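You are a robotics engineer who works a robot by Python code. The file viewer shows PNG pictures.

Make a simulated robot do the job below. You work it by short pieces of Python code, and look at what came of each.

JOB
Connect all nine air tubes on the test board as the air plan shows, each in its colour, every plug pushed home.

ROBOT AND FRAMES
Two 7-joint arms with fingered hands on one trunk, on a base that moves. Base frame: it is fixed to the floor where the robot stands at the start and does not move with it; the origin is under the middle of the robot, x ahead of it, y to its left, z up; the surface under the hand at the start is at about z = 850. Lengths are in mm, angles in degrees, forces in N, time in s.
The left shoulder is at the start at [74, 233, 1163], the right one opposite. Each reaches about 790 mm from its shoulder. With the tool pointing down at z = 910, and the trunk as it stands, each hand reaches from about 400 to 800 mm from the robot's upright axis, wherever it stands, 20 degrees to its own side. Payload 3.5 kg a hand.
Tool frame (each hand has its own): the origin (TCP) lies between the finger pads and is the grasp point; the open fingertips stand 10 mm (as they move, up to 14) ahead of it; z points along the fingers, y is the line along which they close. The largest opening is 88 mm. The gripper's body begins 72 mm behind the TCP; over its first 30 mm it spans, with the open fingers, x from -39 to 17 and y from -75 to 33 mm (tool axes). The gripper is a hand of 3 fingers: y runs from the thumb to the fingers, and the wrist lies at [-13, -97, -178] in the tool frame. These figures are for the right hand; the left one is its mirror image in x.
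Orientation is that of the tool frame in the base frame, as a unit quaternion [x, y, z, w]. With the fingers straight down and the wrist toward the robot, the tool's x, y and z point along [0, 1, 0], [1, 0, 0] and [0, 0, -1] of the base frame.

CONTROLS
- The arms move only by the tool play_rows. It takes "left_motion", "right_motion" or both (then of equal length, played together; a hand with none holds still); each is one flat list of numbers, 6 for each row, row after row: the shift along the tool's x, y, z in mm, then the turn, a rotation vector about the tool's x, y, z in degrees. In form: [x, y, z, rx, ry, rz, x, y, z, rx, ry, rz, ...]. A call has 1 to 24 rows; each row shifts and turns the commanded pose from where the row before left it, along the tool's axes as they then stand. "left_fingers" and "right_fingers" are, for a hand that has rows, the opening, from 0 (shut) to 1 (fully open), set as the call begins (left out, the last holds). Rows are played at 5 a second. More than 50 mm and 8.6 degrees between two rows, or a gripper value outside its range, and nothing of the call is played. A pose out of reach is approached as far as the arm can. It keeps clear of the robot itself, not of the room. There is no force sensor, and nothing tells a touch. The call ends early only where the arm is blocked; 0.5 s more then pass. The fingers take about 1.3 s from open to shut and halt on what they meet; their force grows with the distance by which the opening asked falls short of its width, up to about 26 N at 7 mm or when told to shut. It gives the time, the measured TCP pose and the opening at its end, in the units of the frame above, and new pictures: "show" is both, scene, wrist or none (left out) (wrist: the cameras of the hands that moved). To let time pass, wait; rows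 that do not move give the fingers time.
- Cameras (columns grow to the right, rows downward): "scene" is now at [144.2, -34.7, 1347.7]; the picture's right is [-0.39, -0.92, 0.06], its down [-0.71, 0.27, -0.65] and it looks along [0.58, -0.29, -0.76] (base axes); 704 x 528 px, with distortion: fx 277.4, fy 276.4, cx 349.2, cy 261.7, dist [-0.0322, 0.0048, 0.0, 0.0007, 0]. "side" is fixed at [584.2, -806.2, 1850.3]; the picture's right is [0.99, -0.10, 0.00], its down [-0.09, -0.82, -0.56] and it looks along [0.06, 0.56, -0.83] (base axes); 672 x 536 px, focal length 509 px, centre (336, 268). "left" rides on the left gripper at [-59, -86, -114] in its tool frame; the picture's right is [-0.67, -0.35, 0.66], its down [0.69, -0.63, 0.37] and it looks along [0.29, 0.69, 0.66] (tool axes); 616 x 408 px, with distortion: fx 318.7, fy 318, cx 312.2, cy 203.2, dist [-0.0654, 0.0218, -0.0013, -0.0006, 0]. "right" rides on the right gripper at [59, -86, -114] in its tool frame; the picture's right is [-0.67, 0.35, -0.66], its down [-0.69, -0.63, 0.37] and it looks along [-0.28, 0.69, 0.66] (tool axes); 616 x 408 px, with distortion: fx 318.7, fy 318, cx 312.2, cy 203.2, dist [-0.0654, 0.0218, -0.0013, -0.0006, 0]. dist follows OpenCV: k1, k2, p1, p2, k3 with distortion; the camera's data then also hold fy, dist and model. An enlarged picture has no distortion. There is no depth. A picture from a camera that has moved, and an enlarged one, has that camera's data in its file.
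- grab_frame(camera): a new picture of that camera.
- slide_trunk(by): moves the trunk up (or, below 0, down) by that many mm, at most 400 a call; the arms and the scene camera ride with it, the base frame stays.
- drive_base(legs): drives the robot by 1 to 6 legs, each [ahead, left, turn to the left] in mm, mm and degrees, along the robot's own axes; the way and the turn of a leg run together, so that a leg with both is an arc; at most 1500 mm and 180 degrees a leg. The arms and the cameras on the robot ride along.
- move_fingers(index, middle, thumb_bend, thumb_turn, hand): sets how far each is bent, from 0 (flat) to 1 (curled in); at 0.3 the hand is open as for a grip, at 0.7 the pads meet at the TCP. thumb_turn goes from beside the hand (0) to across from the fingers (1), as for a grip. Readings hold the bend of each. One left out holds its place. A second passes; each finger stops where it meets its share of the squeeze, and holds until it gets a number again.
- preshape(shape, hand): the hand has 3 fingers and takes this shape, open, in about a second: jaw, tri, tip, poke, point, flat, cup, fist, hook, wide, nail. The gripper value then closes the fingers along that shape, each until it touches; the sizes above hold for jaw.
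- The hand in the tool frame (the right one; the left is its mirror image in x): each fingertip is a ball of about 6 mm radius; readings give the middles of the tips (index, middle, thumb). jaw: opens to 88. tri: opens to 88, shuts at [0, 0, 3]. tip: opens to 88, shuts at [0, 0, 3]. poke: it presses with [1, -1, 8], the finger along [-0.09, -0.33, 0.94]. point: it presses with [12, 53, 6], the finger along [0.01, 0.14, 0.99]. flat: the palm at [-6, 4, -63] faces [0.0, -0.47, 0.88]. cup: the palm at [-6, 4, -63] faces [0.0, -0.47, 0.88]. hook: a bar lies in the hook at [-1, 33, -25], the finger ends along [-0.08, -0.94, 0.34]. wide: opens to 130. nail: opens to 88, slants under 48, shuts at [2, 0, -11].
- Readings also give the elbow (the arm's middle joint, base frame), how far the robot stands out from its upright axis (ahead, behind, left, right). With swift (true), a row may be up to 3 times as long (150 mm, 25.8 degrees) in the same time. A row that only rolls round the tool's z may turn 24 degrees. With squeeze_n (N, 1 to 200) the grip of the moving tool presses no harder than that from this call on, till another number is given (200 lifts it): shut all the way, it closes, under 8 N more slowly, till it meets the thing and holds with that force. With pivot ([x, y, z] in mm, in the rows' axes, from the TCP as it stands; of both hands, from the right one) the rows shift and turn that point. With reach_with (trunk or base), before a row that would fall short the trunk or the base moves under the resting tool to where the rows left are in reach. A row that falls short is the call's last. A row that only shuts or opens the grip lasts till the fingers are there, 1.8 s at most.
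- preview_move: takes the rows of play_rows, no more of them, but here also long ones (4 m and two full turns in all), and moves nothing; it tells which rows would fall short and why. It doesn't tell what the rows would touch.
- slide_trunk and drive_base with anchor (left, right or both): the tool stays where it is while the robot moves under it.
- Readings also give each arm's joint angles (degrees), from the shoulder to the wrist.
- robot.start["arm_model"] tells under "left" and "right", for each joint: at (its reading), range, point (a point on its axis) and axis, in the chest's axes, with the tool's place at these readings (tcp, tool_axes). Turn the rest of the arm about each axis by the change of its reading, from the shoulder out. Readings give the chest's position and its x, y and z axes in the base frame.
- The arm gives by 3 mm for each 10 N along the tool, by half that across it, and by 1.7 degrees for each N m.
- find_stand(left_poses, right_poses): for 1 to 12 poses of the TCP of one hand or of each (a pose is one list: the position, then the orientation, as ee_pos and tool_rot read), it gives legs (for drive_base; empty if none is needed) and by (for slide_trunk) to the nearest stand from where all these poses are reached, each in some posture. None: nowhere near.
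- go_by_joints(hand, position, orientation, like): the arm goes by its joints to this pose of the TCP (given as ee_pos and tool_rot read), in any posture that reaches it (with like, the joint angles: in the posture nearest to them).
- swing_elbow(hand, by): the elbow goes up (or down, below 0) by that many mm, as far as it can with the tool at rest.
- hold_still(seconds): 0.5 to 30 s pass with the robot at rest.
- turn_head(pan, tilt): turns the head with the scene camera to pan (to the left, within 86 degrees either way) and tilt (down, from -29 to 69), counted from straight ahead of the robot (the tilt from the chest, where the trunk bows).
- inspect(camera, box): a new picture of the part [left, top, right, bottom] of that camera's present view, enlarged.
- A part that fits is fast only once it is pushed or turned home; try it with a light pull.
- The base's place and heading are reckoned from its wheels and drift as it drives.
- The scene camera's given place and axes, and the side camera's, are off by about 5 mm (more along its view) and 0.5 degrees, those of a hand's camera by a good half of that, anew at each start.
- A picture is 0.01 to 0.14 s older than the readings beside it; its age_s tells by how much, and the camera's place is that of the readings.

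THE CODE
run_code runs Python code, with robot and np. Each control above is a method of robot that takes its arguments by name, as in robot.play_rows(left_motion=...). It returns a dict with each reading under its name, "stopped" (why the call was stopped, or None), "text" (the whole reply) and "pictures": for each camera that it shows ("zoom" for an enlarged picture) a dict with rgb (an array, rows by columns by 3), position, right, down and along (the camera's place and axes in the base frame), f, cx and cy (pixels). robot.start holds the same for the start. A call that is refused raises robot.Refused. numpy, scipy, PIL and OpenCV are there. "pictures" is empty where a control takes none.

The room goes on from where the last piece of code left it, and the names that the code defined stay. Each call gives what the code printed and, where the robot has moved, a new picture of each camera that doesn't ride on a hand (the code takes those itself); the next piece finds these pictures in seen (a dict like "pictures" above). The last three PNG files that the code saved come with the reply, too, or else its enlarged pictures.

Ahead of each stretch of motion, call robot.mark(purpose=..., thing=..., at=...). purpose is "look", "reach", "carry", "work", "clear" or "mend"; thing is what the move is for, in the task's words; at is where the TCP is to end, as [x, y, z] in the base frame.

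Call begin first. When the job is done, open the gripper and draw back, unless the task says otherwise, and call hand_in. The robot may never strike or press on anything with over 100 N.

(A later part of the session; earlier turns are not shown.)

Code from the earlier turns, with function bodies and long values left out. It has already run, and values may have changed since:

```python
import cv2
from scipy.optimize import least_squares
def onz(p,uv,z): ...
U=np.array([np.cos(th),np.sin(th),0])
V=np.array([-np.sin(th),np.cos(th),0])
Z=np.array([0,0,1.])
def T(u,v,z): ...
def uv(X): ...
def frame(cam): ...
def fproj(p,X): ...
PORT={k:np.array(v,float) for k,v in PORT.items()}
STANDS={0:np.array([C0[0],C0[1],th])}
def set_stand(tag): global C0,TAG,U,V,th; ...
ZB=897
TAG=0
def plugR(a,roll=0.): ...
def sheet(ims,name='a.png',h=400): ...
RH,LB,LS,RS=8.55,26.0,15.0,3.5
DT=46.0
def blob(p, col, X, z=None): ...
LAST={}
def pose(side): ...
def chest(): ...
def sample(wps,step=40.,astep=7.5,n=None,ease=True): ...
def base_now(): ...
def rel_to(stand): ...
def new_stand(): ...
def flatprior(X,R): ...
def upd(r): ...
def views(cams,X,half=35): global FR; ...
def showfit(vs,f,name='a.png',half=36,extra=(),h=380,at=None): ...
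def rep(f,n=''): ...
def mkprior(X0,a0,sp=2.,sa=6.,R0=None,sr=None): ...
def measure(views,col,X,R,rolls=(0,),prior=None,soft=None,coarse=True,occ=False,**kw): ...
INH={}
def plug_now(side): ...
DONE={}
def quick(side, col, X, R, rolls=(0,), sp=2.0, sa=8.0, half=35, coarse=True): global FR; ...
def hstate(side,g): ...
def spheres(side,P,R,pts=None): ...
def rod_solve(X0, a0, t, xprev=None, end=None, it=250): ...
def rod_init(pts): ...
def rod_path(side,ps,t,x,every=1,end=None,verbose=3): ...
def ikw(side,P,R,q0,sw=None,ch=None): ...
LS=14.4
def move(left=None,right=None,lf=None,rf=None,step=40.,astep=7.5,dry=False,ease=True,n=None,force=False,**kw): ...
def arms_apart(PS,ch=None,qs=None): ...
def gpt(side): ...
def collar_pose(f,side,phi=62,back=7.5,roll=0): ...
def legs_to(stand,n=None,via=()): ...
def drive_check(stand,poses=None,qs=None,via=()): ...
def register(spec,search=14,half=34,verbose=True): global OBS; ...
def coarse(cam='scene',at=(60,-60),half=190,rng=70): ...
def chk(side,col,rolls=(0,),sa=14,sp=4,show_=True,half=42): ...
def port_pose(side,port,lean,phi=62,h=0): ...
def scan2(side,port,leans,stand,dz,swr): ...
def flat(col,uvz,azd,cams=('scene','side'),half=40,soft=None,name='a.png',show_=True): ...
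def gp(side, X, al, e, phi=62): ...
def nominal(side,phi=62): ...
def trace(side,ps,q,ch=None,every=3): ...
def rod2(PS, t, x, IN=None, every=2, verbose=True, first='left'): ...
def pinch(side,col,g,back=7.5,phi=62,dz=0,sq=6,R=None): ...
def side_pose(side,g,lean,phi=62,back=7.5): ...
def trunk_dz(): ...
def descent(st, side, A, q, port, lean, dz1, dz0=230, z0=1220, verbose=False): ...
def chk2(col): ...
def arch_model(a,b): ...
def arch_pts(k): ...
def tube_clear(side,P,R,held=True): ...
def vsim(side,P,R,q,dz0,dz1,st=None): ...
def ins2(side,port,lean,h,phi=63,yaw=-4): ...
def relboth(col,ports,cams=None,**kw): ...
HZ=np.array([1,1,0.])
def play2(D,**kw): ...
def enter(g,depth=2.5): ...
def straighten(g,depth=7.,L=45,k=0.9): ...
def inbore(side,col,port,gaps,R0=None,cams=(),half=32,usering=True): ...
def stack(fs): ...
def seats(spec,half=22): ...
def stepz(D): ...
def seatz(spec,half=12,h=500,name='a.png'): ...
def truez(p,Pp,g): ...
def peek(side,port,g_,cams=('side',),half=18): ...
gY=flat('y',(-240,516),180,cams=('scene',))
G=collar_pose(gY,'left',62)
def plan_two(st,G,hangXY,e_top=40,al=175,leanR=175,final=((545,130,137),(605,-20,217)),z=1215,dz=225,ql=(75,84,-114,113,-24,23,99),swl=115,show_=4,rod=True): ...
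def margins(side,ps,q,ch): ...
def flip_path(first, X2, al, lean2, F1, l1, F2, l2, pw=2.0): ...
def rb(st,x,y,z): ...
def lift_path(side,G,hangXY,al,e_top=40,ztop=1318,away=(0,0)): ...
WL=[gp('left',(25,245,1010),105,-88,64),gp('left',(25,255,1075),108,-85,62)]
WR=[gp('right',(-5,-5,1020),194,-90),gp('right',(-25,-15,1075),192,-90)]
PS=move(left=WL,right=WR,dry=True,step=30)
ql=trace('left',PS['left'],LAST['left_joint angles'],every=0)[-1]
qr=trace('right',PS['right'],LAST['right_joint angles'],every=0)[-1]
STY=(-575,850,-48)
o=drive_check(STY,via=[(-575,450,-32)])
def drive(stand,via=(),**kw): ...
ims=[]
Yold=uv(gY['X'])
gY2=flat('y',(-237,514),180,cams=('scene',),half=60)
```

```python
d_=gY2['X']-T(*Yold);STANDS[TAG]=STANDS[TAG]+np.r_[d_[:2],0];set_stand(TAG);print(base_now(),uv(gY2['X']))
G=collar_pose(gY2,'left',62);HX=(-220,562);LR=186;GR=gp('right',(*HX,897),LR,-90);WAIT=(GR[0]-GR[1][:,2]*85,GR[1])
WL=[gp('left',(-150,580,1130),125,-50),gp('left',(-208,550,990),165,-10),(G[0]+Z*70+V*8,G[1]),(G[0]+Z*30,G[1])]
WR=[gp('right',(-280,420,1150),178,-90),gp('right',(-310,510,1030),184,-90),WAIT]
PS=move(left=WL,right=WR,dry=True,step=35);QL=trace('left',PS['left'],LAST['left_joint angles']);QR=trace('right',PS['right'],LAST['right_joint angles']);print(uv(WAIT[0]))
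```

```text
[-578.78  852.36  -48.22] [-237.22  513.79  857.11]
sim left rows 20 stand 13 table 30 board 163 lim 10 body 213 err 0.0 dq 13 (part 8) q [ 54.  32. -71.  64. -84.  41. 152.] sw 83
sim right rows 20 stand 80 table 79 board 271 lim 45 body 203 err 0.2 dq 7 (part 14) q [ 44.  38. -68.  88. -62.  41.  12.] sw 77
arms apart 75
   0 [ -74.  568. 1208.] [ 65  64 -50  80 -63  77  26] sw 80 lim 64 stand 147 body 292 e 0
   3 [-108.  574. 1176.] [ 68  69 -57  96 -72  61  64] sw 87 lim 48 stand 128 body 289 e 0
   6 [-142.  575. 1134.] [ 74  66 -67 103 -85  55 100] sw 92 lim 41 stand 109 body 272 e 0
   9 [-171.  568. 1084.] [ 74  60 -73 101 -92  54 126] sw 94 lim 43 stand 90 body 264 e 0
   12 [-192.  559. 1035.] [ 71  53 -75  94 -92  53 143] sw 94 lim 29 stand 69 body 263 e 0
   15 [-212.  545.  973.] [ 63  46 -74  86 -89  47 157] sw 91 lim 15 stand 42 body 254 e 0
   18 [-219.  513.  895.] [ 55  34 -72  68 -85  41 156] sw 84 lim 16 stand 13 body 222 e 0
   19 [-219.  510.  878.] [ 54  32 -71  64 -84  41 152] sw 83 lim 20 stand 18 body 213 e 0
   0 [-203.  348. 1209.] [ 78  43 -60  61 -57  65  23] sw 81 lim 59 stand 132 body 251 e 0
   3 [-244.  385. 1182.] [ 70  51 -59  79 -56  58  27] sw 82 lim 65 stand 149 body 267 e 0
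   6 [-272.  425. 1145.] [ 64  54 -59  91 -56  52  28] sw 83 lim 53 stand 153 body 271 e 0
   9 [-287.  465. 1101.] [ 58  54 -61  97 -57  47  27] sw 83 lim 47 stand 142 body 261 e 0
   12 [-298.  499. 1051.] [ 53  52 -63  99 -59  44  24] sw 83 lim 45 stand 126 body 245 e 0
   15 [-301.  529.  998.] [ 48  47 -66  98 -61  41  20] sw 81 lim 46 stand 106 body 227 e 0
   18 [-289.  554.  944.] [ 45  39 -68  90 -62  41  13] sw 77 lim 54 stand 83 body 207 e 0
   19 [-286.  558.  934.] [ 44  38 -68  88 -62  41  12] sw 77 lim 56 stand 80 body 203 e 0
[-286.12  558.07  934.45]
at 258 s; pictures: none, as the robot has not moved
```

```python
st=tuple(base_now());hd=st[2];al=205+hd
ql=trace('left',[G],QL[-1],every=0)[-1]
for sw in (None,105):
    q=ql if sw is None else ikw('left',*G,ql,sw)
    W1=lift_path('left',G,HX,al,away=(0,35));m1,q1=margins('left',sample([G]+W1,35,8),q,chest())
    W=flip_path('left',(*HX,897),al,LR,rb(st,545,130,1210),137+hd,rb(st,605,-20,1210),220+hd,pw=1.6)
    m2,q2=margins('left',sample([W1[-1]]+W['left'],35,8),q1,chest());m3,q3=margins('right',[GR]+sample([GR]+W['right'],35,8),QR[-1],chest());print(sw,m1,q1.round(),m2,q2.round(),m3,q3.round(),sep='\n  ')
```

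```text
None
  {'lim': 14, 'q6': 42, 'q6max': 93, 'stand': 22, 'body': 208, 'err': 0, 'elb': 62}
  [ 78.  49. -53.  79. -54.  93. 158.]
  {'lim': 14, 'q6': 63, 'q6max': 92, 'stand': 112, 'body': 216, 'err': 0, 'elb': 81}
  [ 60.  56. -42.  85. -68.  69.  31.]
  {'lim': 43, 'q6': 39, 'q6max': 55, 'stand': 41, 'body': 167, 'err': 0, 'elb': 62}
  [ 78.  42. -62.  68. -58.  55.  33.]
105
  {'lim': 27, 'q6': 29, 'q6max': 87, 'stand': 22, 'body': 223, 'err': 0, 'elb': 62}
  [ 93.  55. -81.  79. -31.  87. 145.]
  {'lim': 23, 'q6': 50, 'q6max': 86, 'stand': 112, 'body': 216, 'err': 0, 'elb': 82}
  [ 72.  63. -64.  86. -46.  59.  22.]
  {'lim': 43, 'q6': 39, 'q6max': 55, 'stand': 41, 'body': 167, 'err': 0, 'elb': 62}
  [ 78.  42. -62.  68. -58.  55.  33.]
at 258 s; pictures: none, as the robot has not moved
```

```python
move(left=WL,right=WR,step=35)
def hover_fit(side,col,g,cams=('scene',),soft=None,flat_=True):
    vs=views([side]+list(cams),g['X'],35);g2=measure(vs,col,g['X'],g['R'],prior=flatprior if flat_ else mkprior(g['X'],g['a'],3,6),soft=soft or [0]+[1.5]*(len(vs)-1),occ=True);rep(g2);showfit(vs,g2,h=400);return g2
gY3=hover_fit('left','y',gY2)
```

```text
left t 263.0 at [-217.98  511.26  876.1 ] miss [ 1.44  0.77 -2.22] 0.19 deg grip 22.2 q [ 53  32 -70  64 -85  42 152] elbow [-146.  874. 1142.]
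right t 263.0 at [-286.03  557.44  934.4 ] miss [-0.03 -0.63 -0.05] 0.33 deg grip 22.2 q [ 44  38 -68  88 -62  41  12] elbow [-698.  422. 1118.]
 [-237.3   515.24  857.31] a [-0.999, 0.039, -0.005] tip [-264.68  516.31  857.16] inl 0.66 n 70 sc 16.4 sd [0.2  0.42 0.72] [1.33 0.83 1.04] off [[0.0, 0.0], [1.0, -0.8]]
at 263 s; pictures: scene, side, a.png
```

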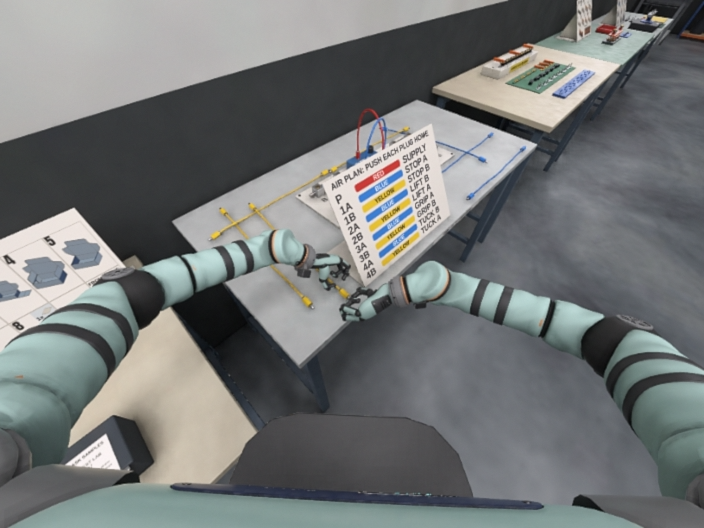

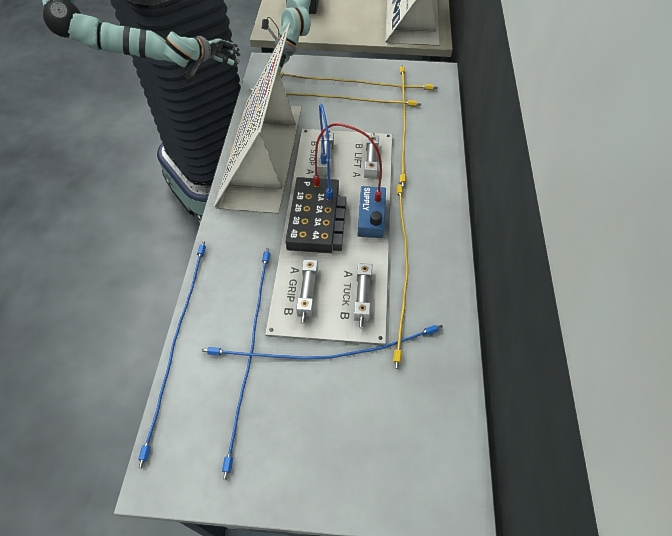

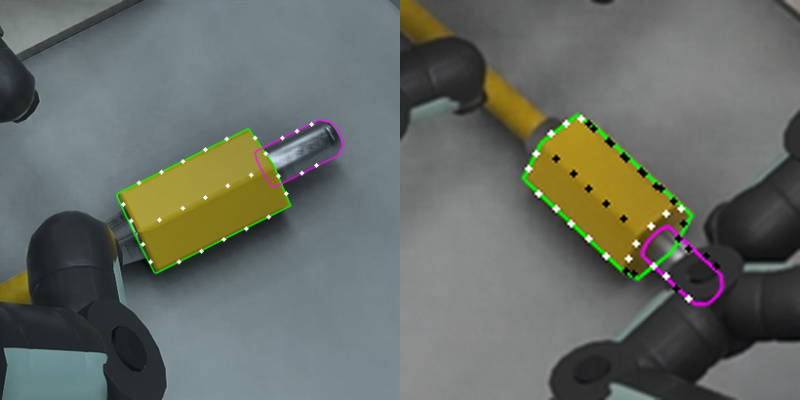

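```python
g2=pinch('left','y',gY3,dz=0.8)
W1=lift_path('left',pose('left'),HX,al,away=(8,35),ztop=1314);PS=move(left=W1,dry=True,step=24)
SR=spheres('right',*pose('right'));c,Rh=INH['left'];print('tip to right hand',min((np.linalg.norm(P+R@(c+Rh[:,2]*27)-SR[:,:3],axis=1)-SR[:,3]).min() for P,R in PS['left']),arms_apart(PS))
X,Rp=plug_now('left');t=rod_init([X,T(0,500,857),T(237,492,857)]);t,x=rod_solve(X,Rp[:,2],t,None,it=600);INH['left']=nominal('left',70);t1,x1,o=rod_path('left',PS['left'],t,x,verbose=3);INH['left']=(c,Rh)
```

```text
left t 264.2 at [-219.88  512.11  849.3 ] miss [-0.41  0.66 -0.01] 0.29 deg grip 22.2 q [ 51  28 -69  58 -83  42 146] elbow [-158.  863. 1126.]
[[-3.3, 5.1, -10.0], [6.6, -2.3, -42.8], [-1.9, -11.1, -9.8]]
 [-237.46  517.35  857.14] a [-0.998, 0.051, -0.024] tip [-264.81  518.76  856.47] inl 1.00 n 29 sc 14.0 sd [0.28 0.49 0.68] [1.99 1.42 1.21] off [[0.0, 0.0]]
  centre [-19.37  -4.5    1.64] phi 61.0 yaw -1.0 off-flat -25 tips in plug [[9.2, 2.7, -19.9], [-7.0, 1.3, -20.7]] inl 1.00 n 29
sim left rows 21 stand 25 table 12 board 162 lim 14 body 205 err 0.2 dq 6 (part 8) q [ 77.  49. -53.  79. -55.  93. 158.] sw 76
tip to right hand 29.150794379604996 61.399498073903615
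0 [-238.  519.  873.] free [237. 493. 856.] az -3 tilt 3 top 873 hand 13 torque phi 2 all 3
3 [-237.  545.  941.] free [221. 493. 856.] az -4 tilt 3 top 941 hand 14 torque phi 9 all 9
6 [-239.  567. 1011.] free [186. 494. 856.] az -9 tilt 3 top 1011 hand 14 torque phi 11 all 11
9 [-244.  582. 1082.] free [137. 503. 856.] az -12 tilt 3 top 1082 hand 15 torque phi 12 all 12
12 [-251.  585. 1153.] free [ 82. 513. 856.] az -11 tilt -5 top 1153 hand 15 torque phi 14 all 14
15 [-260.  586. 1224.] free [ 16. 524. 861.] az -10 tilt -21 top 1224 hand 16 torque phi 14 all 14
18 [-268.  585. 1294.] free [-69. 537. 872.] az -9 tilt -46 top 1294 hand 16 torque phi 15 all 15
20 [-272.  584. 1330.] free [-140.  548.  878.] az -9 tilt -67 top 1330 hand 16 torque phi 16 all 16
at 266 s; pictures: scene, side, a.png
```

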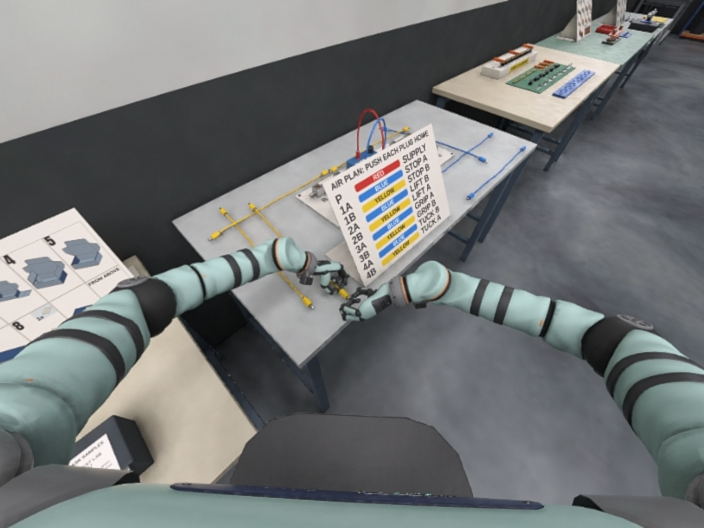

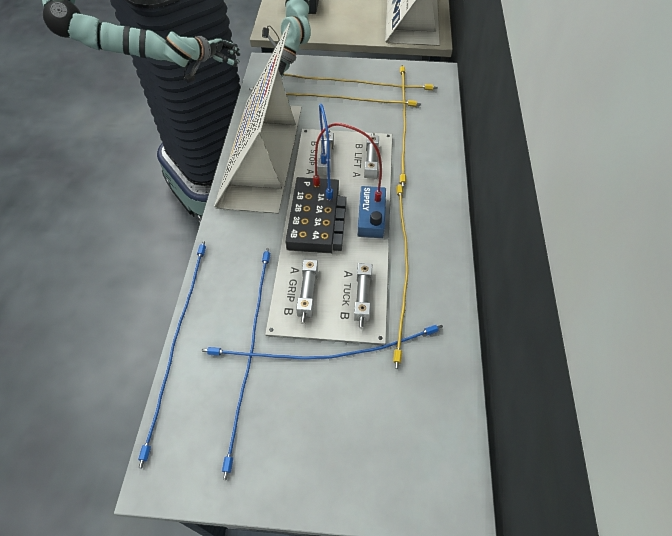

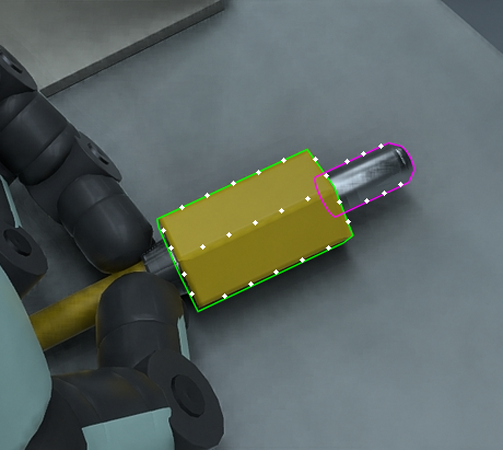

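```python
robot.mark(purpose='carry',thing='yellow tube for 1B - STOP B, lifted by one end',at=[float(v) for v in W1[-1][0]])
move(left=W1[:4],step=24,squeeze_n=12)
g2=chk('left','y',(0,20,40))
```

```text
left t 270.4 at [-254.34  577.53 1215.4 ] miss [ 0.1  -2.5   1.14] 0.42 deg grip 0.0 q [ 70  49 -57  79 -58  90 148] elbow [ -93.  891. 1261.]
 [-258.56  588.06 1233.76] a [-0.761, 0.411, 0.501] tip [-279.43  599.33 1247.48] inl 0.75 n 36 sc 10.5 sd [0.72 0.36 0.75] [2.38 1.77 0.98] off [[0.0, 0.0]]
  centre [-20.05  -7.94  -0.72] phi 55.8 yaw -4.3 off-flat 24 tips in plug [[2.6, -10.8, -20.1], [-3.6, 3.0, -21.9]] inl 0.75 n 36
at 270 s; pictures: scene, side, a.png
```

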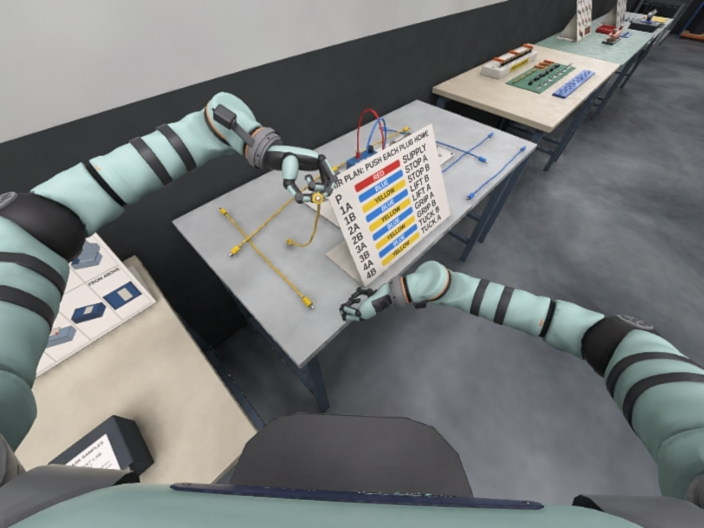

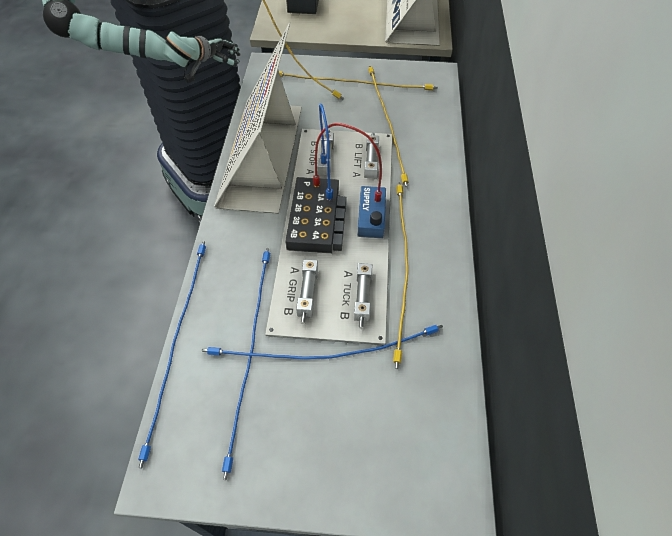

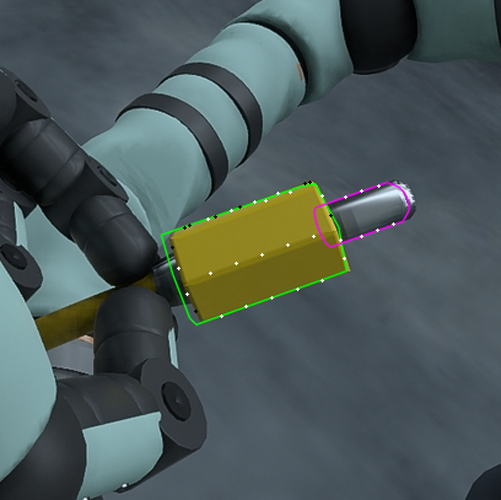

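```python
def free_hang(side,P,R):
    c,Rh=INH[side];X=P+R@c+Z*200;a=R@Rh[:,2];t=rod_init([X,X-a*50-Z*15,X-a*HZ*70-Z*200,X-a*HZ*70-Z*470])
    for k in range(2): t,x=rod_solve(X,a,t,None,it=800)
    return x[-1]-Z*200
g2=chk('left','y',(0,20,40),show_=False)
Pt,Rt=W1[-1];tip=free_hang('left',Pt,Rt);print(uv(tip));Pt=Pt+(T(*HX,ZB-DT-4)-tip);print(uv(Pt))
Pn=pose('left')[0];move(left=[(Pt-Z*25,Rt)],step=14,ease=False);move(left=[(Pt,Rt)],step=5)
upd(robot.hold_still(seconds=1))
```

```text
[-257.85  588.23 1234.19] a [-0.778, 0.402, 0.482] tip [-279.17  599.25 1247.41] inl 0.75 n 36 sc 9.9 sd [0.73 0.35 0.69] [2.21 1.63 1.03] off [[0.0, 0.0]]
  centre [-20.19  -8.37  -1.44] phi 54.6 yaw -3.5 off-flat 25 tips in plug [[1.8, -11.9, -19.6], [-4.4, 1.8, -21.6]] inl 0.75 n 36
[-202.35  554.36  845.77]
[-284.41  586.44 1308.48]
left t 271.9 at [-284.28  587.56 1283.5 ] miss [0.34 1.08 0.02] 0.10 deg grip 0.0 q [ 73  50 -52  87 -55  87 161] elbow [ -87.  894. 1281.]
left t 273.7 at [-285.29  586.96 1307.2 ] miss [-0.76  0.68 -1.28] 0.10 deg grip 0.0 q [ 75  51 -51  86 -54  88 162] elbow [ -86.  889. 1292.]
at 275 s; pictures: scene, side, 896_zoom.png
```

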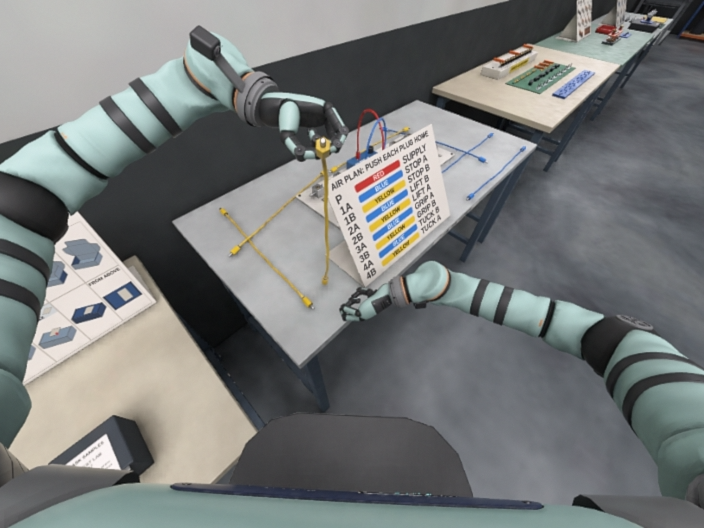

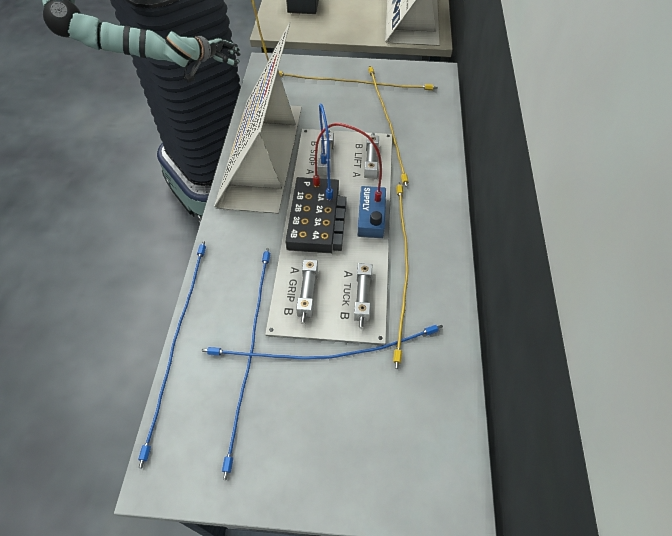

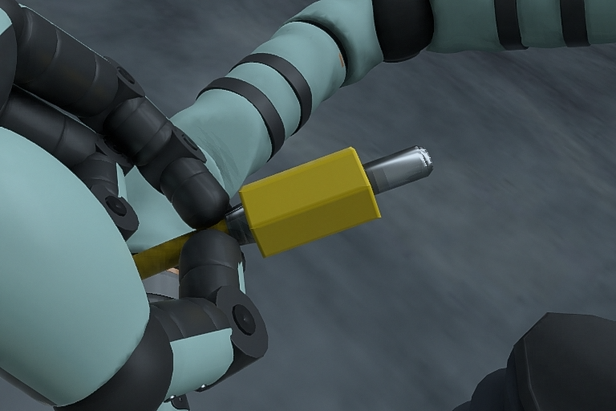

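```python
F=frame('scene');X0=onz(F,(324,282),ZB-DT+25);print(uv(X0))
def standing(col,X,cams=('scene','side'),a0=-Z,soft=None,half=45):
    vs=views(list(cams),X,half);cs=[blob(p,col,X) for p in vs]
    X=least_squares(lambda Y:np.r_[np.concatenate([(fproj(p,Y)-c)/p['f']*((Y-p['position'])@p['along']) for p,c in zip(vs,cs)]),(Y[2]-(ZB-DT+26.5))*0.5],X).x
    pr=lambda X,R:np.array([((X+R[:,2]*(LB/2+LS))[2]-(ZB-DT))/1.5,(R[:,2]-a0)@U/0.4,(R[:,2]-a0)@V/0.4])
    g=measure(vs,col,X,plugR(a0+U*1e-3,0),rolls=(0,20,40),prior=pr,soft=soft or [0]+[1.5]*(len(vs)-1),occ=True);rep(g);showfit(vs,g,h=400);return g
a0=-Z+U*0.25;gS=standing('y',X0,cams=('right','scene'),a0=a0/np.linalg.norm(a0))
```

```text
[-179.7   532.75  874.48]
 [-178.66  530.6   875.99] a [0.245, -0.04, -0.969] tip [-171.94  529.49  849.45] inl 0.60 n 65 sc 10.1 sd [1.07 0.19 0.39] [0.69 0.39 1.09] off [[0.0, 0.0], [1.5, -1.5]]
at 275 s; pictures: a.png
```

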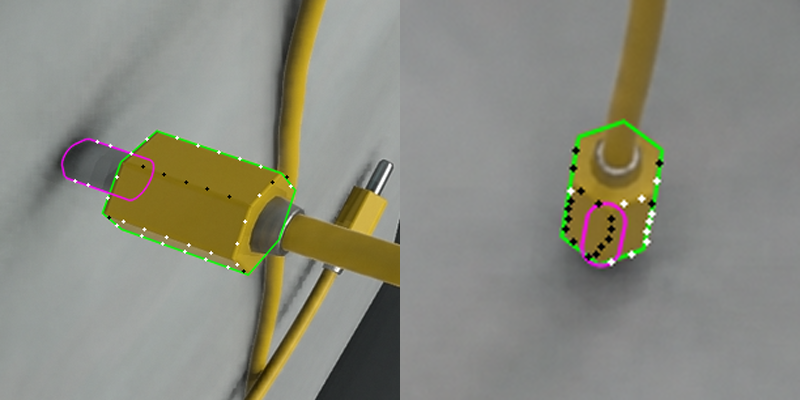

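```python
qr=np.array(LAST['right_joint angles'])
for lean in (165,172,180,186):
    for phi in (55,62):
        GR=side_pose('right',gS,lean,phi);m,q=margins('right',sample([pose('right'),(GR[0]-GR[1][:,2]*25,GR[1]),GR],20,6),qr,chest());S=spheres('right',*GR)
        W=flip_path('left',uv(GR[0]+GR[1]@gpt('right')),al,lean,rb(st,545,130,1210),137+hd,rb(st,605,-20,1210),220+hd,pw=1.6);m3,q3=margins('right',sample([GR]+W['right'],35,8),q,chest())
        print(lean,phi,'low %.0f'%((S[:,2]-S[:,3]).min()-850),m,'\n      ',m3)
```

```text
165 55 low 7 {'lim': 37, 'q6': 21, 'q6max': 38, 'stand': 30, 'body': 131, 'err': 0, 'elb': 61} 
       {'lim': 41, 'q6': 20, 'q6max': 55, 'stand': 11, 'body': 152, 'err': 0, 'elb': 66}
165 62 low -8 {'lim': 34, 'q6': 26, 'q6max': 39, 'stand': 30, 'body': 110, 'err': 0, 'elb': 58} 
       {'lim': 38, 'q6': 20, 'q6max': 54, 'stand': 10, 'body': 132, 'err': 0, 'elb': 63}
172 55 low 10 {'lim': 37, 'q6': 31, 'q6max': 39, 'stand': 22, 'body': 137, 'err': 0, 'elb': 56} 
       {'lim': 40, 'q6': 30, 'q6max': 55, 'stand': 9, 'body': 154, 'err': 0, 'elb': 61}
172 62 low -6 {'lim': 34, 'q6': 35, 'q6max': 43, 'stand': 22, 'body': 121, 'err': 0, 'elb': 53} 
       {'lim': 38, 'q6': 30, 'q6max': 55, 'stand': 8, 'body': 138, 'err': 0, 'elb': 58}
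180 55 low 14 {'lim': 36, 'q6': 41, 'q6max': 49, 'stand': 14, 'body': 142, 'err': 0, 'elb': 49} 
       {'lim': 39, 'q6': 40, 'q6max': 56, 'stand': 7, 'body': 156, 'err': 0, 'elb': 54}
180 62 low -2 {'lim': 33, 'q6': 42, 'q6max': 54, 'stand': 13, 'body': 129, 'err': 0, 'elb': 45} 
       {'lim': 37, 'q6': 40, 'q6max': 56, 'stand': 7, 'body': 143, 'err': 0, 'elb': 51}
186 55 low 17 {'lim': 34, 'q6': 43, 'q6max': 58, 'stand': 8, 'body': 143, 'err': 0, 'elb': 41} 
       {'lim': 37, 'q6': 46, 'q6max': 56, 'stand': 6, 'body': 156, 'err': 0, 'elb': 48}
186 62 low 1 {'lim': 32, 'q6': 43, 'q6max': 63, 'stand': 7, 'body': 132, 'err': 0, 'elb': 36} 
       {'lim': 35, 'q6': 46, 'q6max': 58, 'stand': 6, 'body': 145, 'err': 0, 'elb': 44}
at 275 s; pictures: none, as the robot has not moved
```

```python
GR=side_pose('right',gS,168,56);robot.mark(purpose='reach',thing='yellow tube for 1B - STOP B, second plug',at=[float(v) for v in GR[0]])
move(right=[(GR[0]-GR[1][:,2]*50,GR[1]),(GR[0]-GR[1][:,2]*22,GR[1])],step=25)
gS2=hover_fit('right','y',gS,flat_=False)
```

```text
right t 276.9 at [-192.94  537.06  902.2 ] miss [1.52 0.08 0.07] 0.42 deg grip 22.2 q [ 38  19 -58  68 -60  28   4] elbow [-648.  489. 1066.]
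 [-179.36  529.51  876.12] a [0.184, -0.036, -0.982] tip [-174.32  528.52  849.2 ] inl 0.77 n 48 sc 11.4 sd [0.77 0.17 0.22] [1.18 0.53 0.98] off [[0.0, 0.0], [0.8, -0.5]]
at 277 s; pictures: scene, side, a.png
```

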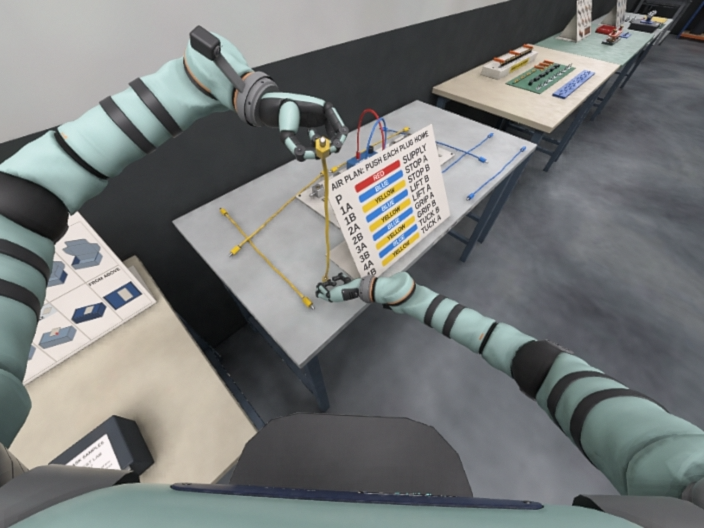

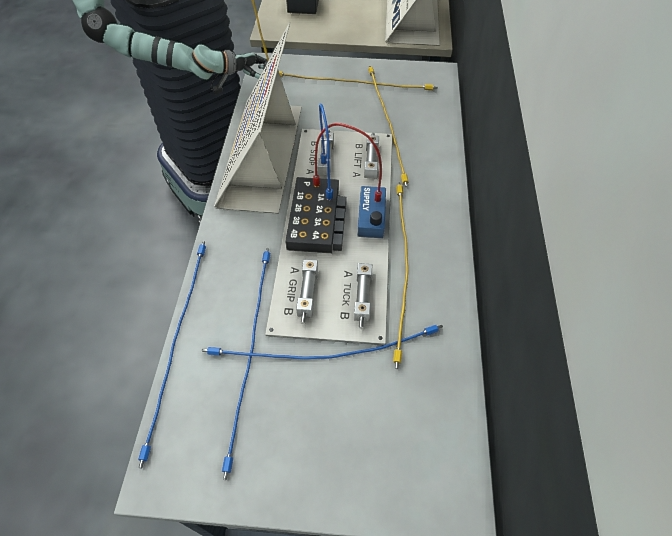

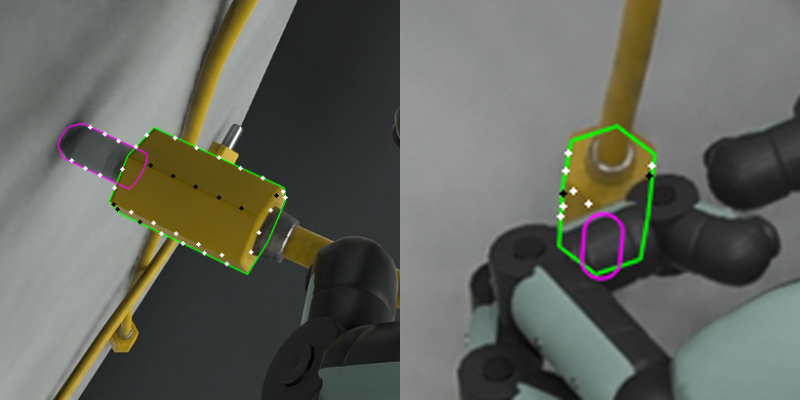

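```python
def pinch(side,col,g,back=7.5,phi=62,dz=0,sq=6,R=None,deep=0):
    G=collar_pose(g,side,phi,back) if R is None else (g['X']-g['a']*(LB/2+back)-R@gpt(side),R)
    move(**{side:[(G[0]+Z*dz+G[1][:,2]*deep,G[1])]},step=11)
    upd(robot.play_rows(**{side+'_motion':[0]*6,side+'_fingers':0},squeeze_n=sq));print(LAST[side+'_fingertips'])
    p,g2=quick(side,col,g['X'],g['R'],rolls=(0,20,40),sp=3,sa=10);rep(g2);hstate(side,g2);print('  tube at',(INH[side][0]-INH[side][1][:,2]*21).round(1));showfit([p],g2,h=450,half=40);return g2
GR=side_pose('right',gS2,168,58);g2=pinch('right','y',gS2,R=GR[1],sq=12,deep=1.5)
code='''
def flip_path(first,X2,al,lean2,F1,l1,F2,l2,pw=2.,bulge=(0,0)):
    o='right' if first=='left' else 'left';X2=np.array(X2,float);F1=np.array(F1,float);F2=np.array(F2,float);W={first:[],o:[]};d1=al+(np.degrees(np.arctan2(*(F1-F2)[1::-1]))-al+180)%360-180
    for k,e,ka,dh,dv,b in((.25,10,.15,115,350,.8),(.5,-30,.45,180,245,1),(.78,-68,.8,185,95,.6)):
        Xr=X2+(F2-X2)*[k**pw,k**pw,k]+np.r_[bulge,0]*b;dn=np.radians(al+(d1-al)*ka)
        W[o].append(gp(o,Xr,lean2+(l2-lean2)*k,-90));W[first].append(gp(first,Xr+[dh*np.cos(dn),dh*np.sin(dn),dv],al+(l1-al)*ka,e))
    W[first].append(gp(first,F1,l1,-90));W[o].append(gp(o,F2,l2,-90));return W
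def pinch_at(side): P,R=pose(side);return uv(P+R@gpt(side))
def flip_check(W,first='left',step=30,astep=6.5):
    PS=move(left=W['left'],right=W['right'],dry=True,step=step,astep=astep);o='right' if first=='left' else 'left'
    for s in PS: print(s,margins(s,PS[s],LAST[s+'_joint angles'],chest())[0])
    X,Rp=plug_now(first);X2,R2=plug_now(o);t=rod_init([X,X-Rp[:,2]*60-Z*20,X2+Z*200,X2]);t,x=rod_solve(X,Rp[:,2],t,None,end=(X2,R2[:,2]),it=800);rod2(PS,t,x,every=4,first=first);return PS
'''
open('lib_g3.py','a').write(code);exec(code)
W=flip_path('left',pinch_at('right'),al,168,rb(st,545,170,1210),137+hd,rb(st,600,-40,1210),220+hd,pw=1.8,bulge=(-25,15));PS=flip_check(W)
```

```text
right t 278.2 at [-172.25  530.48  894.8 ] miss [-0.13 -0.51  0.47] 0.21 deg grip 22.2 q [ 41  15 -57  60 -59  31   2] elbow [-620.  495. 1073.]
[[2.9, 5.1, -10.2], [-7.1, -3.3, -43.2], [1.0, -10.2, -11.1]]
 [-178.01  528.09  876.29] a [0.249, -0.048, -0.967] tip [-171.18  526.78  849.78] inl 0.79 n 39 sc 11.6 sd [0.65 0.19 0.33] [1.56 0.46 1.01] off [[0.0, 0.0]]
  centre [19.1  -3.31  2.2 ] phi 54.2 yaw 0.2 off-flat 17 tips in plug [[6.0, 6.0, -20.4], [-4.3, -5.3, -22.5]] inl 0.79 n 39
  tube at [  2.1  -3.4 -10.1]
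sim left rows 24 stand 133 table 341 board 398 lim 11 body 219 err 0.2 dq 14 (part 14) q [ 58.  59. -40.  82. -67.  75.  25.] sw 71
sim right rows 24 stand 27 table 46 board 178 lim 39 body 145 err 0.3 dq 10 (part 14) q [ 78.  45. -63.  70. -54.  55.  30.] sw 84
arms apart 150
left {'lim': 11, 'q6': 66, 'q6max': 93, 'stand': 133, 'body': 219, 'err': 0, 'elb': 82}
right {'lim': 39, 'q6': 18, 'q6max': 55, 'stand': 27, 'body': 145, 'err': 0, 'elb': 62}
   0 chord 462 top 1327 hands 28 22 torque left phi 23 all 23; other phi -1 all 2 miss 1.0
   4 chord 408 top 1331 hands 27 22 torque left phi 14 all 14; other phi -7 all 7 miss 4.2
   8 chord 353 top 1327 hands 26 23 torque left phi 11 all 12; other phi -8 all 11 miss 4.4
   12 chord 309 top 1334 hands 26 23 torque left phi 9 all 10; other phi -5 all 10 miss 4.3
   16 chord 250 top 1349 hands 25 23 torque left phi 5 all 6; other phi -1 all 10 miss 4.0
   20 chord 220 top 1358 hands 23 20 torque left phi 0 all 6; other phi 5 all 5 miss 3.4
   23 chord 221 top 1351 hands 20 18 torque left phi -1 all 8; other phi 5 all 8 miss 3.0
at 280 s; pictures: scene, side, a.png
```

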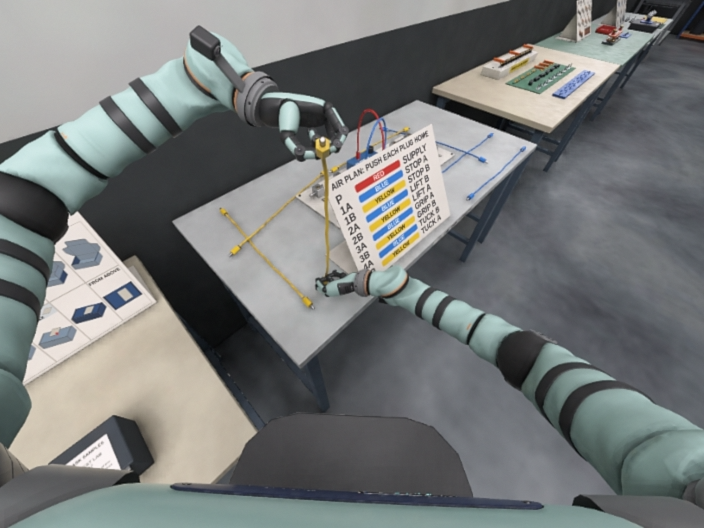

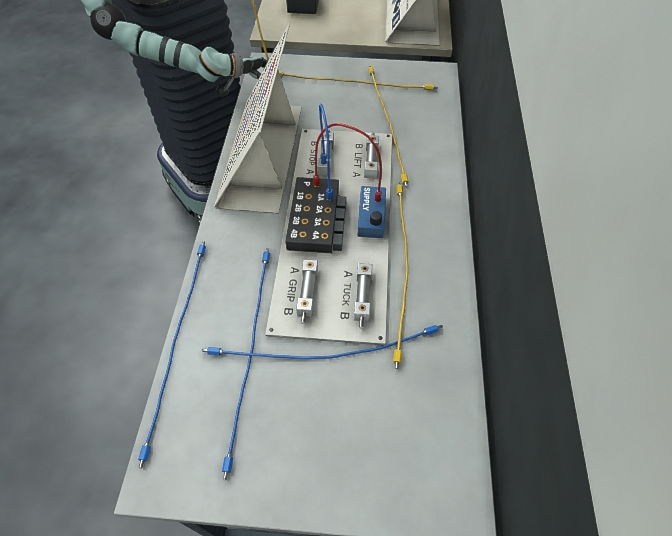

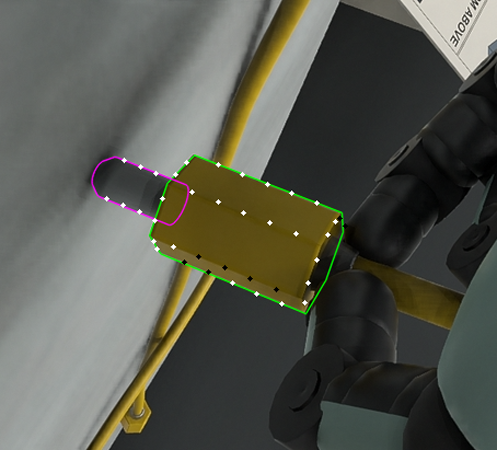

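```python
def stand_search(cyl,blk,ll,lr,vs_=range(260,480,30),hds=(-35,-30,-25,-20,-15,-10),dzs=(0,40),n=8,u=-552):
    out=[]
    for dz in dzs:
      for hd in hds:
        for v in vs_:
            s=(u,v,hd);b=scan2('right',blk,lr,s,dz,(70,90))
            if b[0]<10 or b[4]>565: continue
            a=scan2('left',cyl,ll,s,dz,(70,80));out.append((min(a[0],b[0]),dz,hd,v,a,b))
    for o in sorted(out)[::-1][:n]: print(o)
stand_search('STOPB','1B',range(90,141,10),(195,205,215))
```

```text
(52, 40, -10, 440, (60, 120, 80, 50, 538), (52, 215, 90, 84, 564))
(52, 40, -10, 410, (60, 120, 80, 51, 528), (52, 215, 90, 77, 549))
(52, 40, -10, 380, (58, 120, 80, 52, 519), (52, 215, 90, 71, 535))
(52, 40, -10, 350, (55, 120, 80, 54, 511), (52, 215, 80, 68, 522))
(52, 40, -15, 380, (63, 110, 80, 63, 527), (52, 215, 90, 75, 553))
(52, 40, -15, 350, (63, 110, 80, 65, 520), (52, 215, 90, 69, 541))
(52, 40, -15, 320, (57, 110, 80, 67, 514), (52, 215, 70, 69, 530))
(52, 40, -20, 350, (64, 100, 80, 76, 529), (52, 215, 90, 73, 560))
at 280 s; pictures: none, as the robot has not moved
```

```python
W=flip_path('left',pinch_at('right'),al,168,rb(st,560,95,1215),129+hd,rb(st,590,-200,1210),223+hd,pw=1.8,bulge=(-20,10));PS=flip_check(W)
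STI=(-552,370,-15);ql=margins('left',PS['left'],LAST['left_joint angles'],chest())[1];qr=margins('right',PS['right'],LAST['right_joint angles'],chest())[1]
drive_check(STI,{s_:PS[s_][-1] for s_ in PS},{'left':ql,'right':qr},via=[(-580,500,-22)]);Rw,tw=rel_to(STI);print([uv(Rw@PS[s_][-1][0]+tw) for s_ in PS])
```

```text
sim left rows 25 stand 97 table 345 board 375 lim 11 body 218 err 0.3 dq 15 (part 14) q [ 67.  47. -44.  73. -70.  80.  21.] sw 69
sim right rows 25 stand 20 table 47 board 177 lim 40 body 147 err 0.2 dq 10 (part 14) q [ 71.  59. -58.  64. -54.  81.   8.] sw 83
arms apart 173
left {'lim': 11, 'q6': 67, 'q6max': 94, 'stand': 97, 'body': 218, 'err': 0, 'elb': 73}
right {'lim': 40, 'q6': 23, 'q6max': 81, 'stand': 20, 'body': 147, 'err': 0, 'elb': 62}
   0 chord 461 top 1327 hands 28 22 torque left phi 21 all 21; other phi -1 all 2 miss 1.6
   4 chord 400 top 1331 hands 26 22 torque left phi 11 all 11; other phi -8 all 9 miss 4.4
   8 chord 346 top 1328 hands 26 24 torque left phi 10 all 10; other phi -9 all 12 miss 4.5
   12 chord 317 top 1334 hands 26 23 torque left phi 10 all 10; other phi -5 all 10 miss 4.2
   16 chord 268 top 1346 hands 25 22 torque left phi 6 all 7; other phi -1 all 8 miss 4.0
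   20 chord 247 top 1353 hands 24 20 torque left phi 3 all 6; other phi 2 all 2 miss 3.4
   24 chord 300 top 1327 hands 23 18 torque left phi 10 all 16; other phi -5 all 15 miss 2.8
drive [[117.0, -132.0, 13.0], [84.0, -155.0, 13.0], [68.0, -114.0, 7.0]] stand/board/lowest {'left': (95, 307, 1194), 'right': (87, 282, 1191)}
[array([  14.38,  307.49, 1212.54]), array([ -27.43,   30.93, 1207.54])]
at 280 s; pictures: none, as the robot has not moved
```

```python
W=flip_path('left',pinch_at('right'),al,168,rb(st,572,50,1218),129+hd,rb(st,590,-200,1210),223+hd,pw=1.8,bulge=(-42,12));PS=flip_check(W)
robot.mark(purpose='carry',thing='yellow tube to 1B and STOP B',at=[float(v) for v in port_pose('right','1B',210,h=20)[0]])
assert min(margins(s_,PS[s_],LAST[s_+'_joint angles'],chest())[0]['stand'] for s_ in PS)>24
move(left=W['left'],right=W['right'],step=32,astep=7);gg=chk2('y');drive_check(STI,via=[(-580,500,-22)])
```

```text
sim left rows 25 stand 96 table 349 board 368 lim 11 body 205 err 0.3 dq 15 (part 14) q [ 71.  41. -46.  68. -71.  77.  23.] sw 68
sim right rows 25 stand 23 table 46 board 178 lim 40 body 147 err 0.3 dq 10 (part 14) q [ 71.  59. -58.  64. -54.  81.   8.] sw 83
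arms apart 171
left {'lim': 11, 'q6': 66, 'q6max': 91, 'stand': 96, 'body': 205, 'err': 0, 'elb': 68}
right {'lim': 40, 'q6': 21, 'q6max': 81, 'stand': 23, 'body': 147, 'err': 0, 'elb': 62}
   0 chord 461 top 1327 hands 28 22 torque left phi 22 all 22; other phi -1 all 2 miss 1.2
   4 chord 405 top 1331 hands 26 22 torque left phi 13 all 13; other phi -7 all 8 miss 4.3
   8 chord 349 top 1327 hands 26 24 torque left phi 11 all 11; other phi -9 all 12 miss 4.5
   12 chord 317 top 1333 hands 26 23 torque left phi 10 all 10; other phi -5 all 10 miss 4.2
   16 chord 268 top 1344 hands 25 22 torque left phi 6 all 7; other phi -1 all 8 miss 4.0
   20 chord 240 top 1355 hands 24 20 torque left phi 3 all 6; other phi 3 all 3 miss 3.5
   24 chord 254 top 1347 hands 22 19 torque left phi 3 all 10; other phi 0 all 9 miss 3.0
Traceback (most recent call last):
  File "code188", line 3, in <module>
    assert min(margins(s_,PS[s_],LAST[s_+'_joint angles'],chest())[0]['stand'] for s_ in PS)>24
           ^^^^^^^^^^^^^^^^^^^^^^^^^^^^^^^^^^^^^^^^^^^^^^^^^^^^^^^^^^^^^^^^^^^^^^^^^^^^^^^^^^^^
AssertionError
at 280 s; pictures: none, as the robot has not moved
```

```python
move(left=W['left'],right=W['right'],step=32,astep=7);gg=chk2('y');drive_check(STI,via=[(-580,500,-22)])
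```

```text
left t 285.9 at [-165.94  448.73 1217.3 ] miss [-1.57 -1.85  1.76] 0.24 deg grip 0.0 q [ 71  42 -46  70 -71  77  24] elbow [-102.  860. 1257.]
right t 285.9 at [-325.62  280.54 1206.9 ] miss [-0.09 -0.78 -0.64] 0.36 deg grip 0.0 q [ 70  60 -58  66 -53  79   9] elbow [-725.  363. 1288.]
left a [0.24, -0.02, -0.97]  centre [-19.62  -9.15   2.83] phi 63.1 yaw -13.4 off-flat -30 tips in plug [[7.0, -3.9, -21.2], [0.3, 7.6, -22.6]] inl 0.87 n 31
right a [-0.06, -0.19, -0.98]  centre [20.66 -6.6   0.85] phi 64.4 yaw -11.6 off-flat -11 tips in plug [[6.6, 0.3, -22.4], [-7.9, -4.6, -22.6]] inl 0.96 n 28
drive [[117.0, -132.0, 13.0], [84.0, -155.0, 13.0], [68.0, -114.0, 7.0]] stand/board/lowest {'left': (96, 297, 1200), 'right': (86, 281, 1189)}
at 286 s; pictures: scene, side, a.png
```

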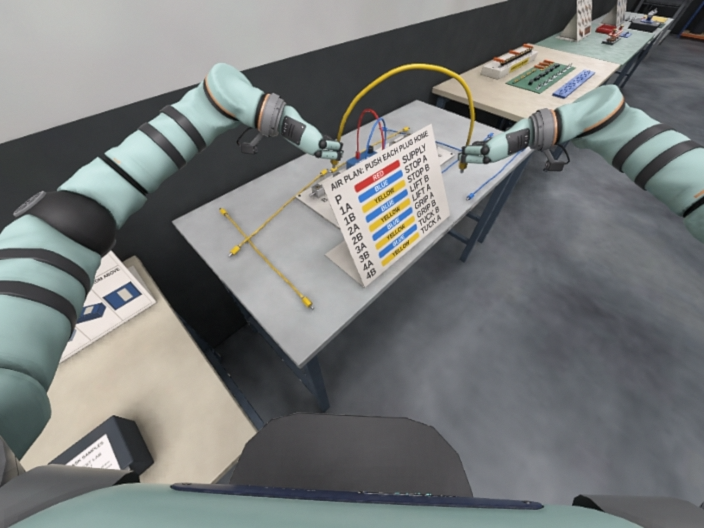

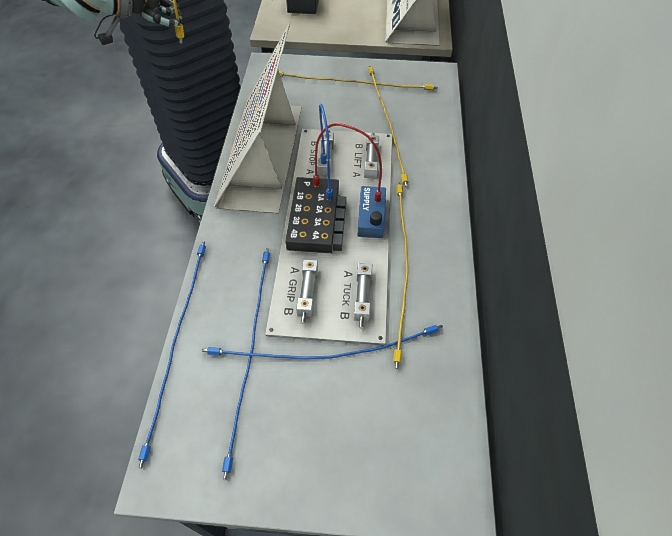

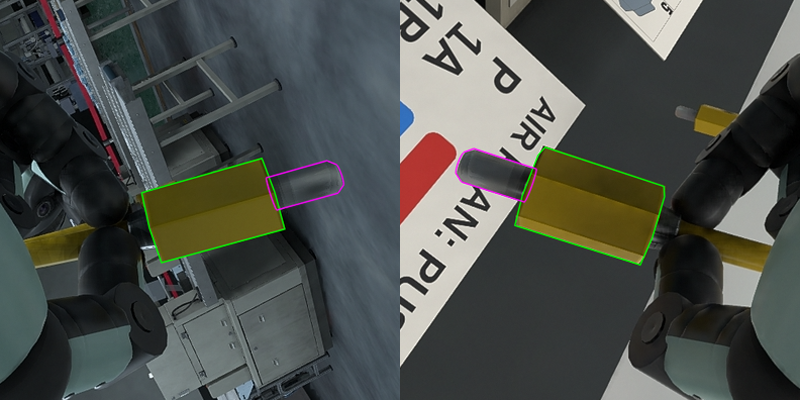

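```python
r=drive((-556,370,-15),via=[(-580,500,-22)])
coarse('scene',at=(60,-20),half=260,rng=45)
def reg(spec,search=8):
    o=register(spec,search=search,verbose=False);print([(x['cam'],x['name']) for x in o],'ZB %.2f'%ZB,uv(pose('left')[0]),uv(pose('right')[0]));return o
free=lambda ks:[k for k in ks if k not in DONE]
o=reg({'scene':free(['LIFTA','LIFTB','TUCKA','TUCKB','GRIPA','GRIPB']),'right':free(['STOPB','LIFTA','LIFTB']),'left':free(['4A','3A','2A','2B','1B'])})
```

```text
t 290.6 base [-550.23  357.08  -13.82] L [  14.93  260.28 1217.4 ] R [ -22.38   31.76 1206.2 ]
coarse: score 1.7 turn 0.5 du 7 dv 3
base [-553.21  360.89  -14.55] new obs 8 max res 0.13
[('scene', 'LIFTA'), ('scene', 'LIFTB'), ('scene', 'TUCKA'), ('scene', 'TUCKB'), ('scene', 'GRIPA'), ('scene', 'GRIPB'), ('right', 'STOPB'), ('right', 'LIFTB')] ZB 895.37 [  10.66  256.86 1217.4 ] [ -29.58   28.84 1206.2 ]
at 291 s; pictures: scene, side, 938_zoom.png, 939_zoom.png, 940_zoom.png
```

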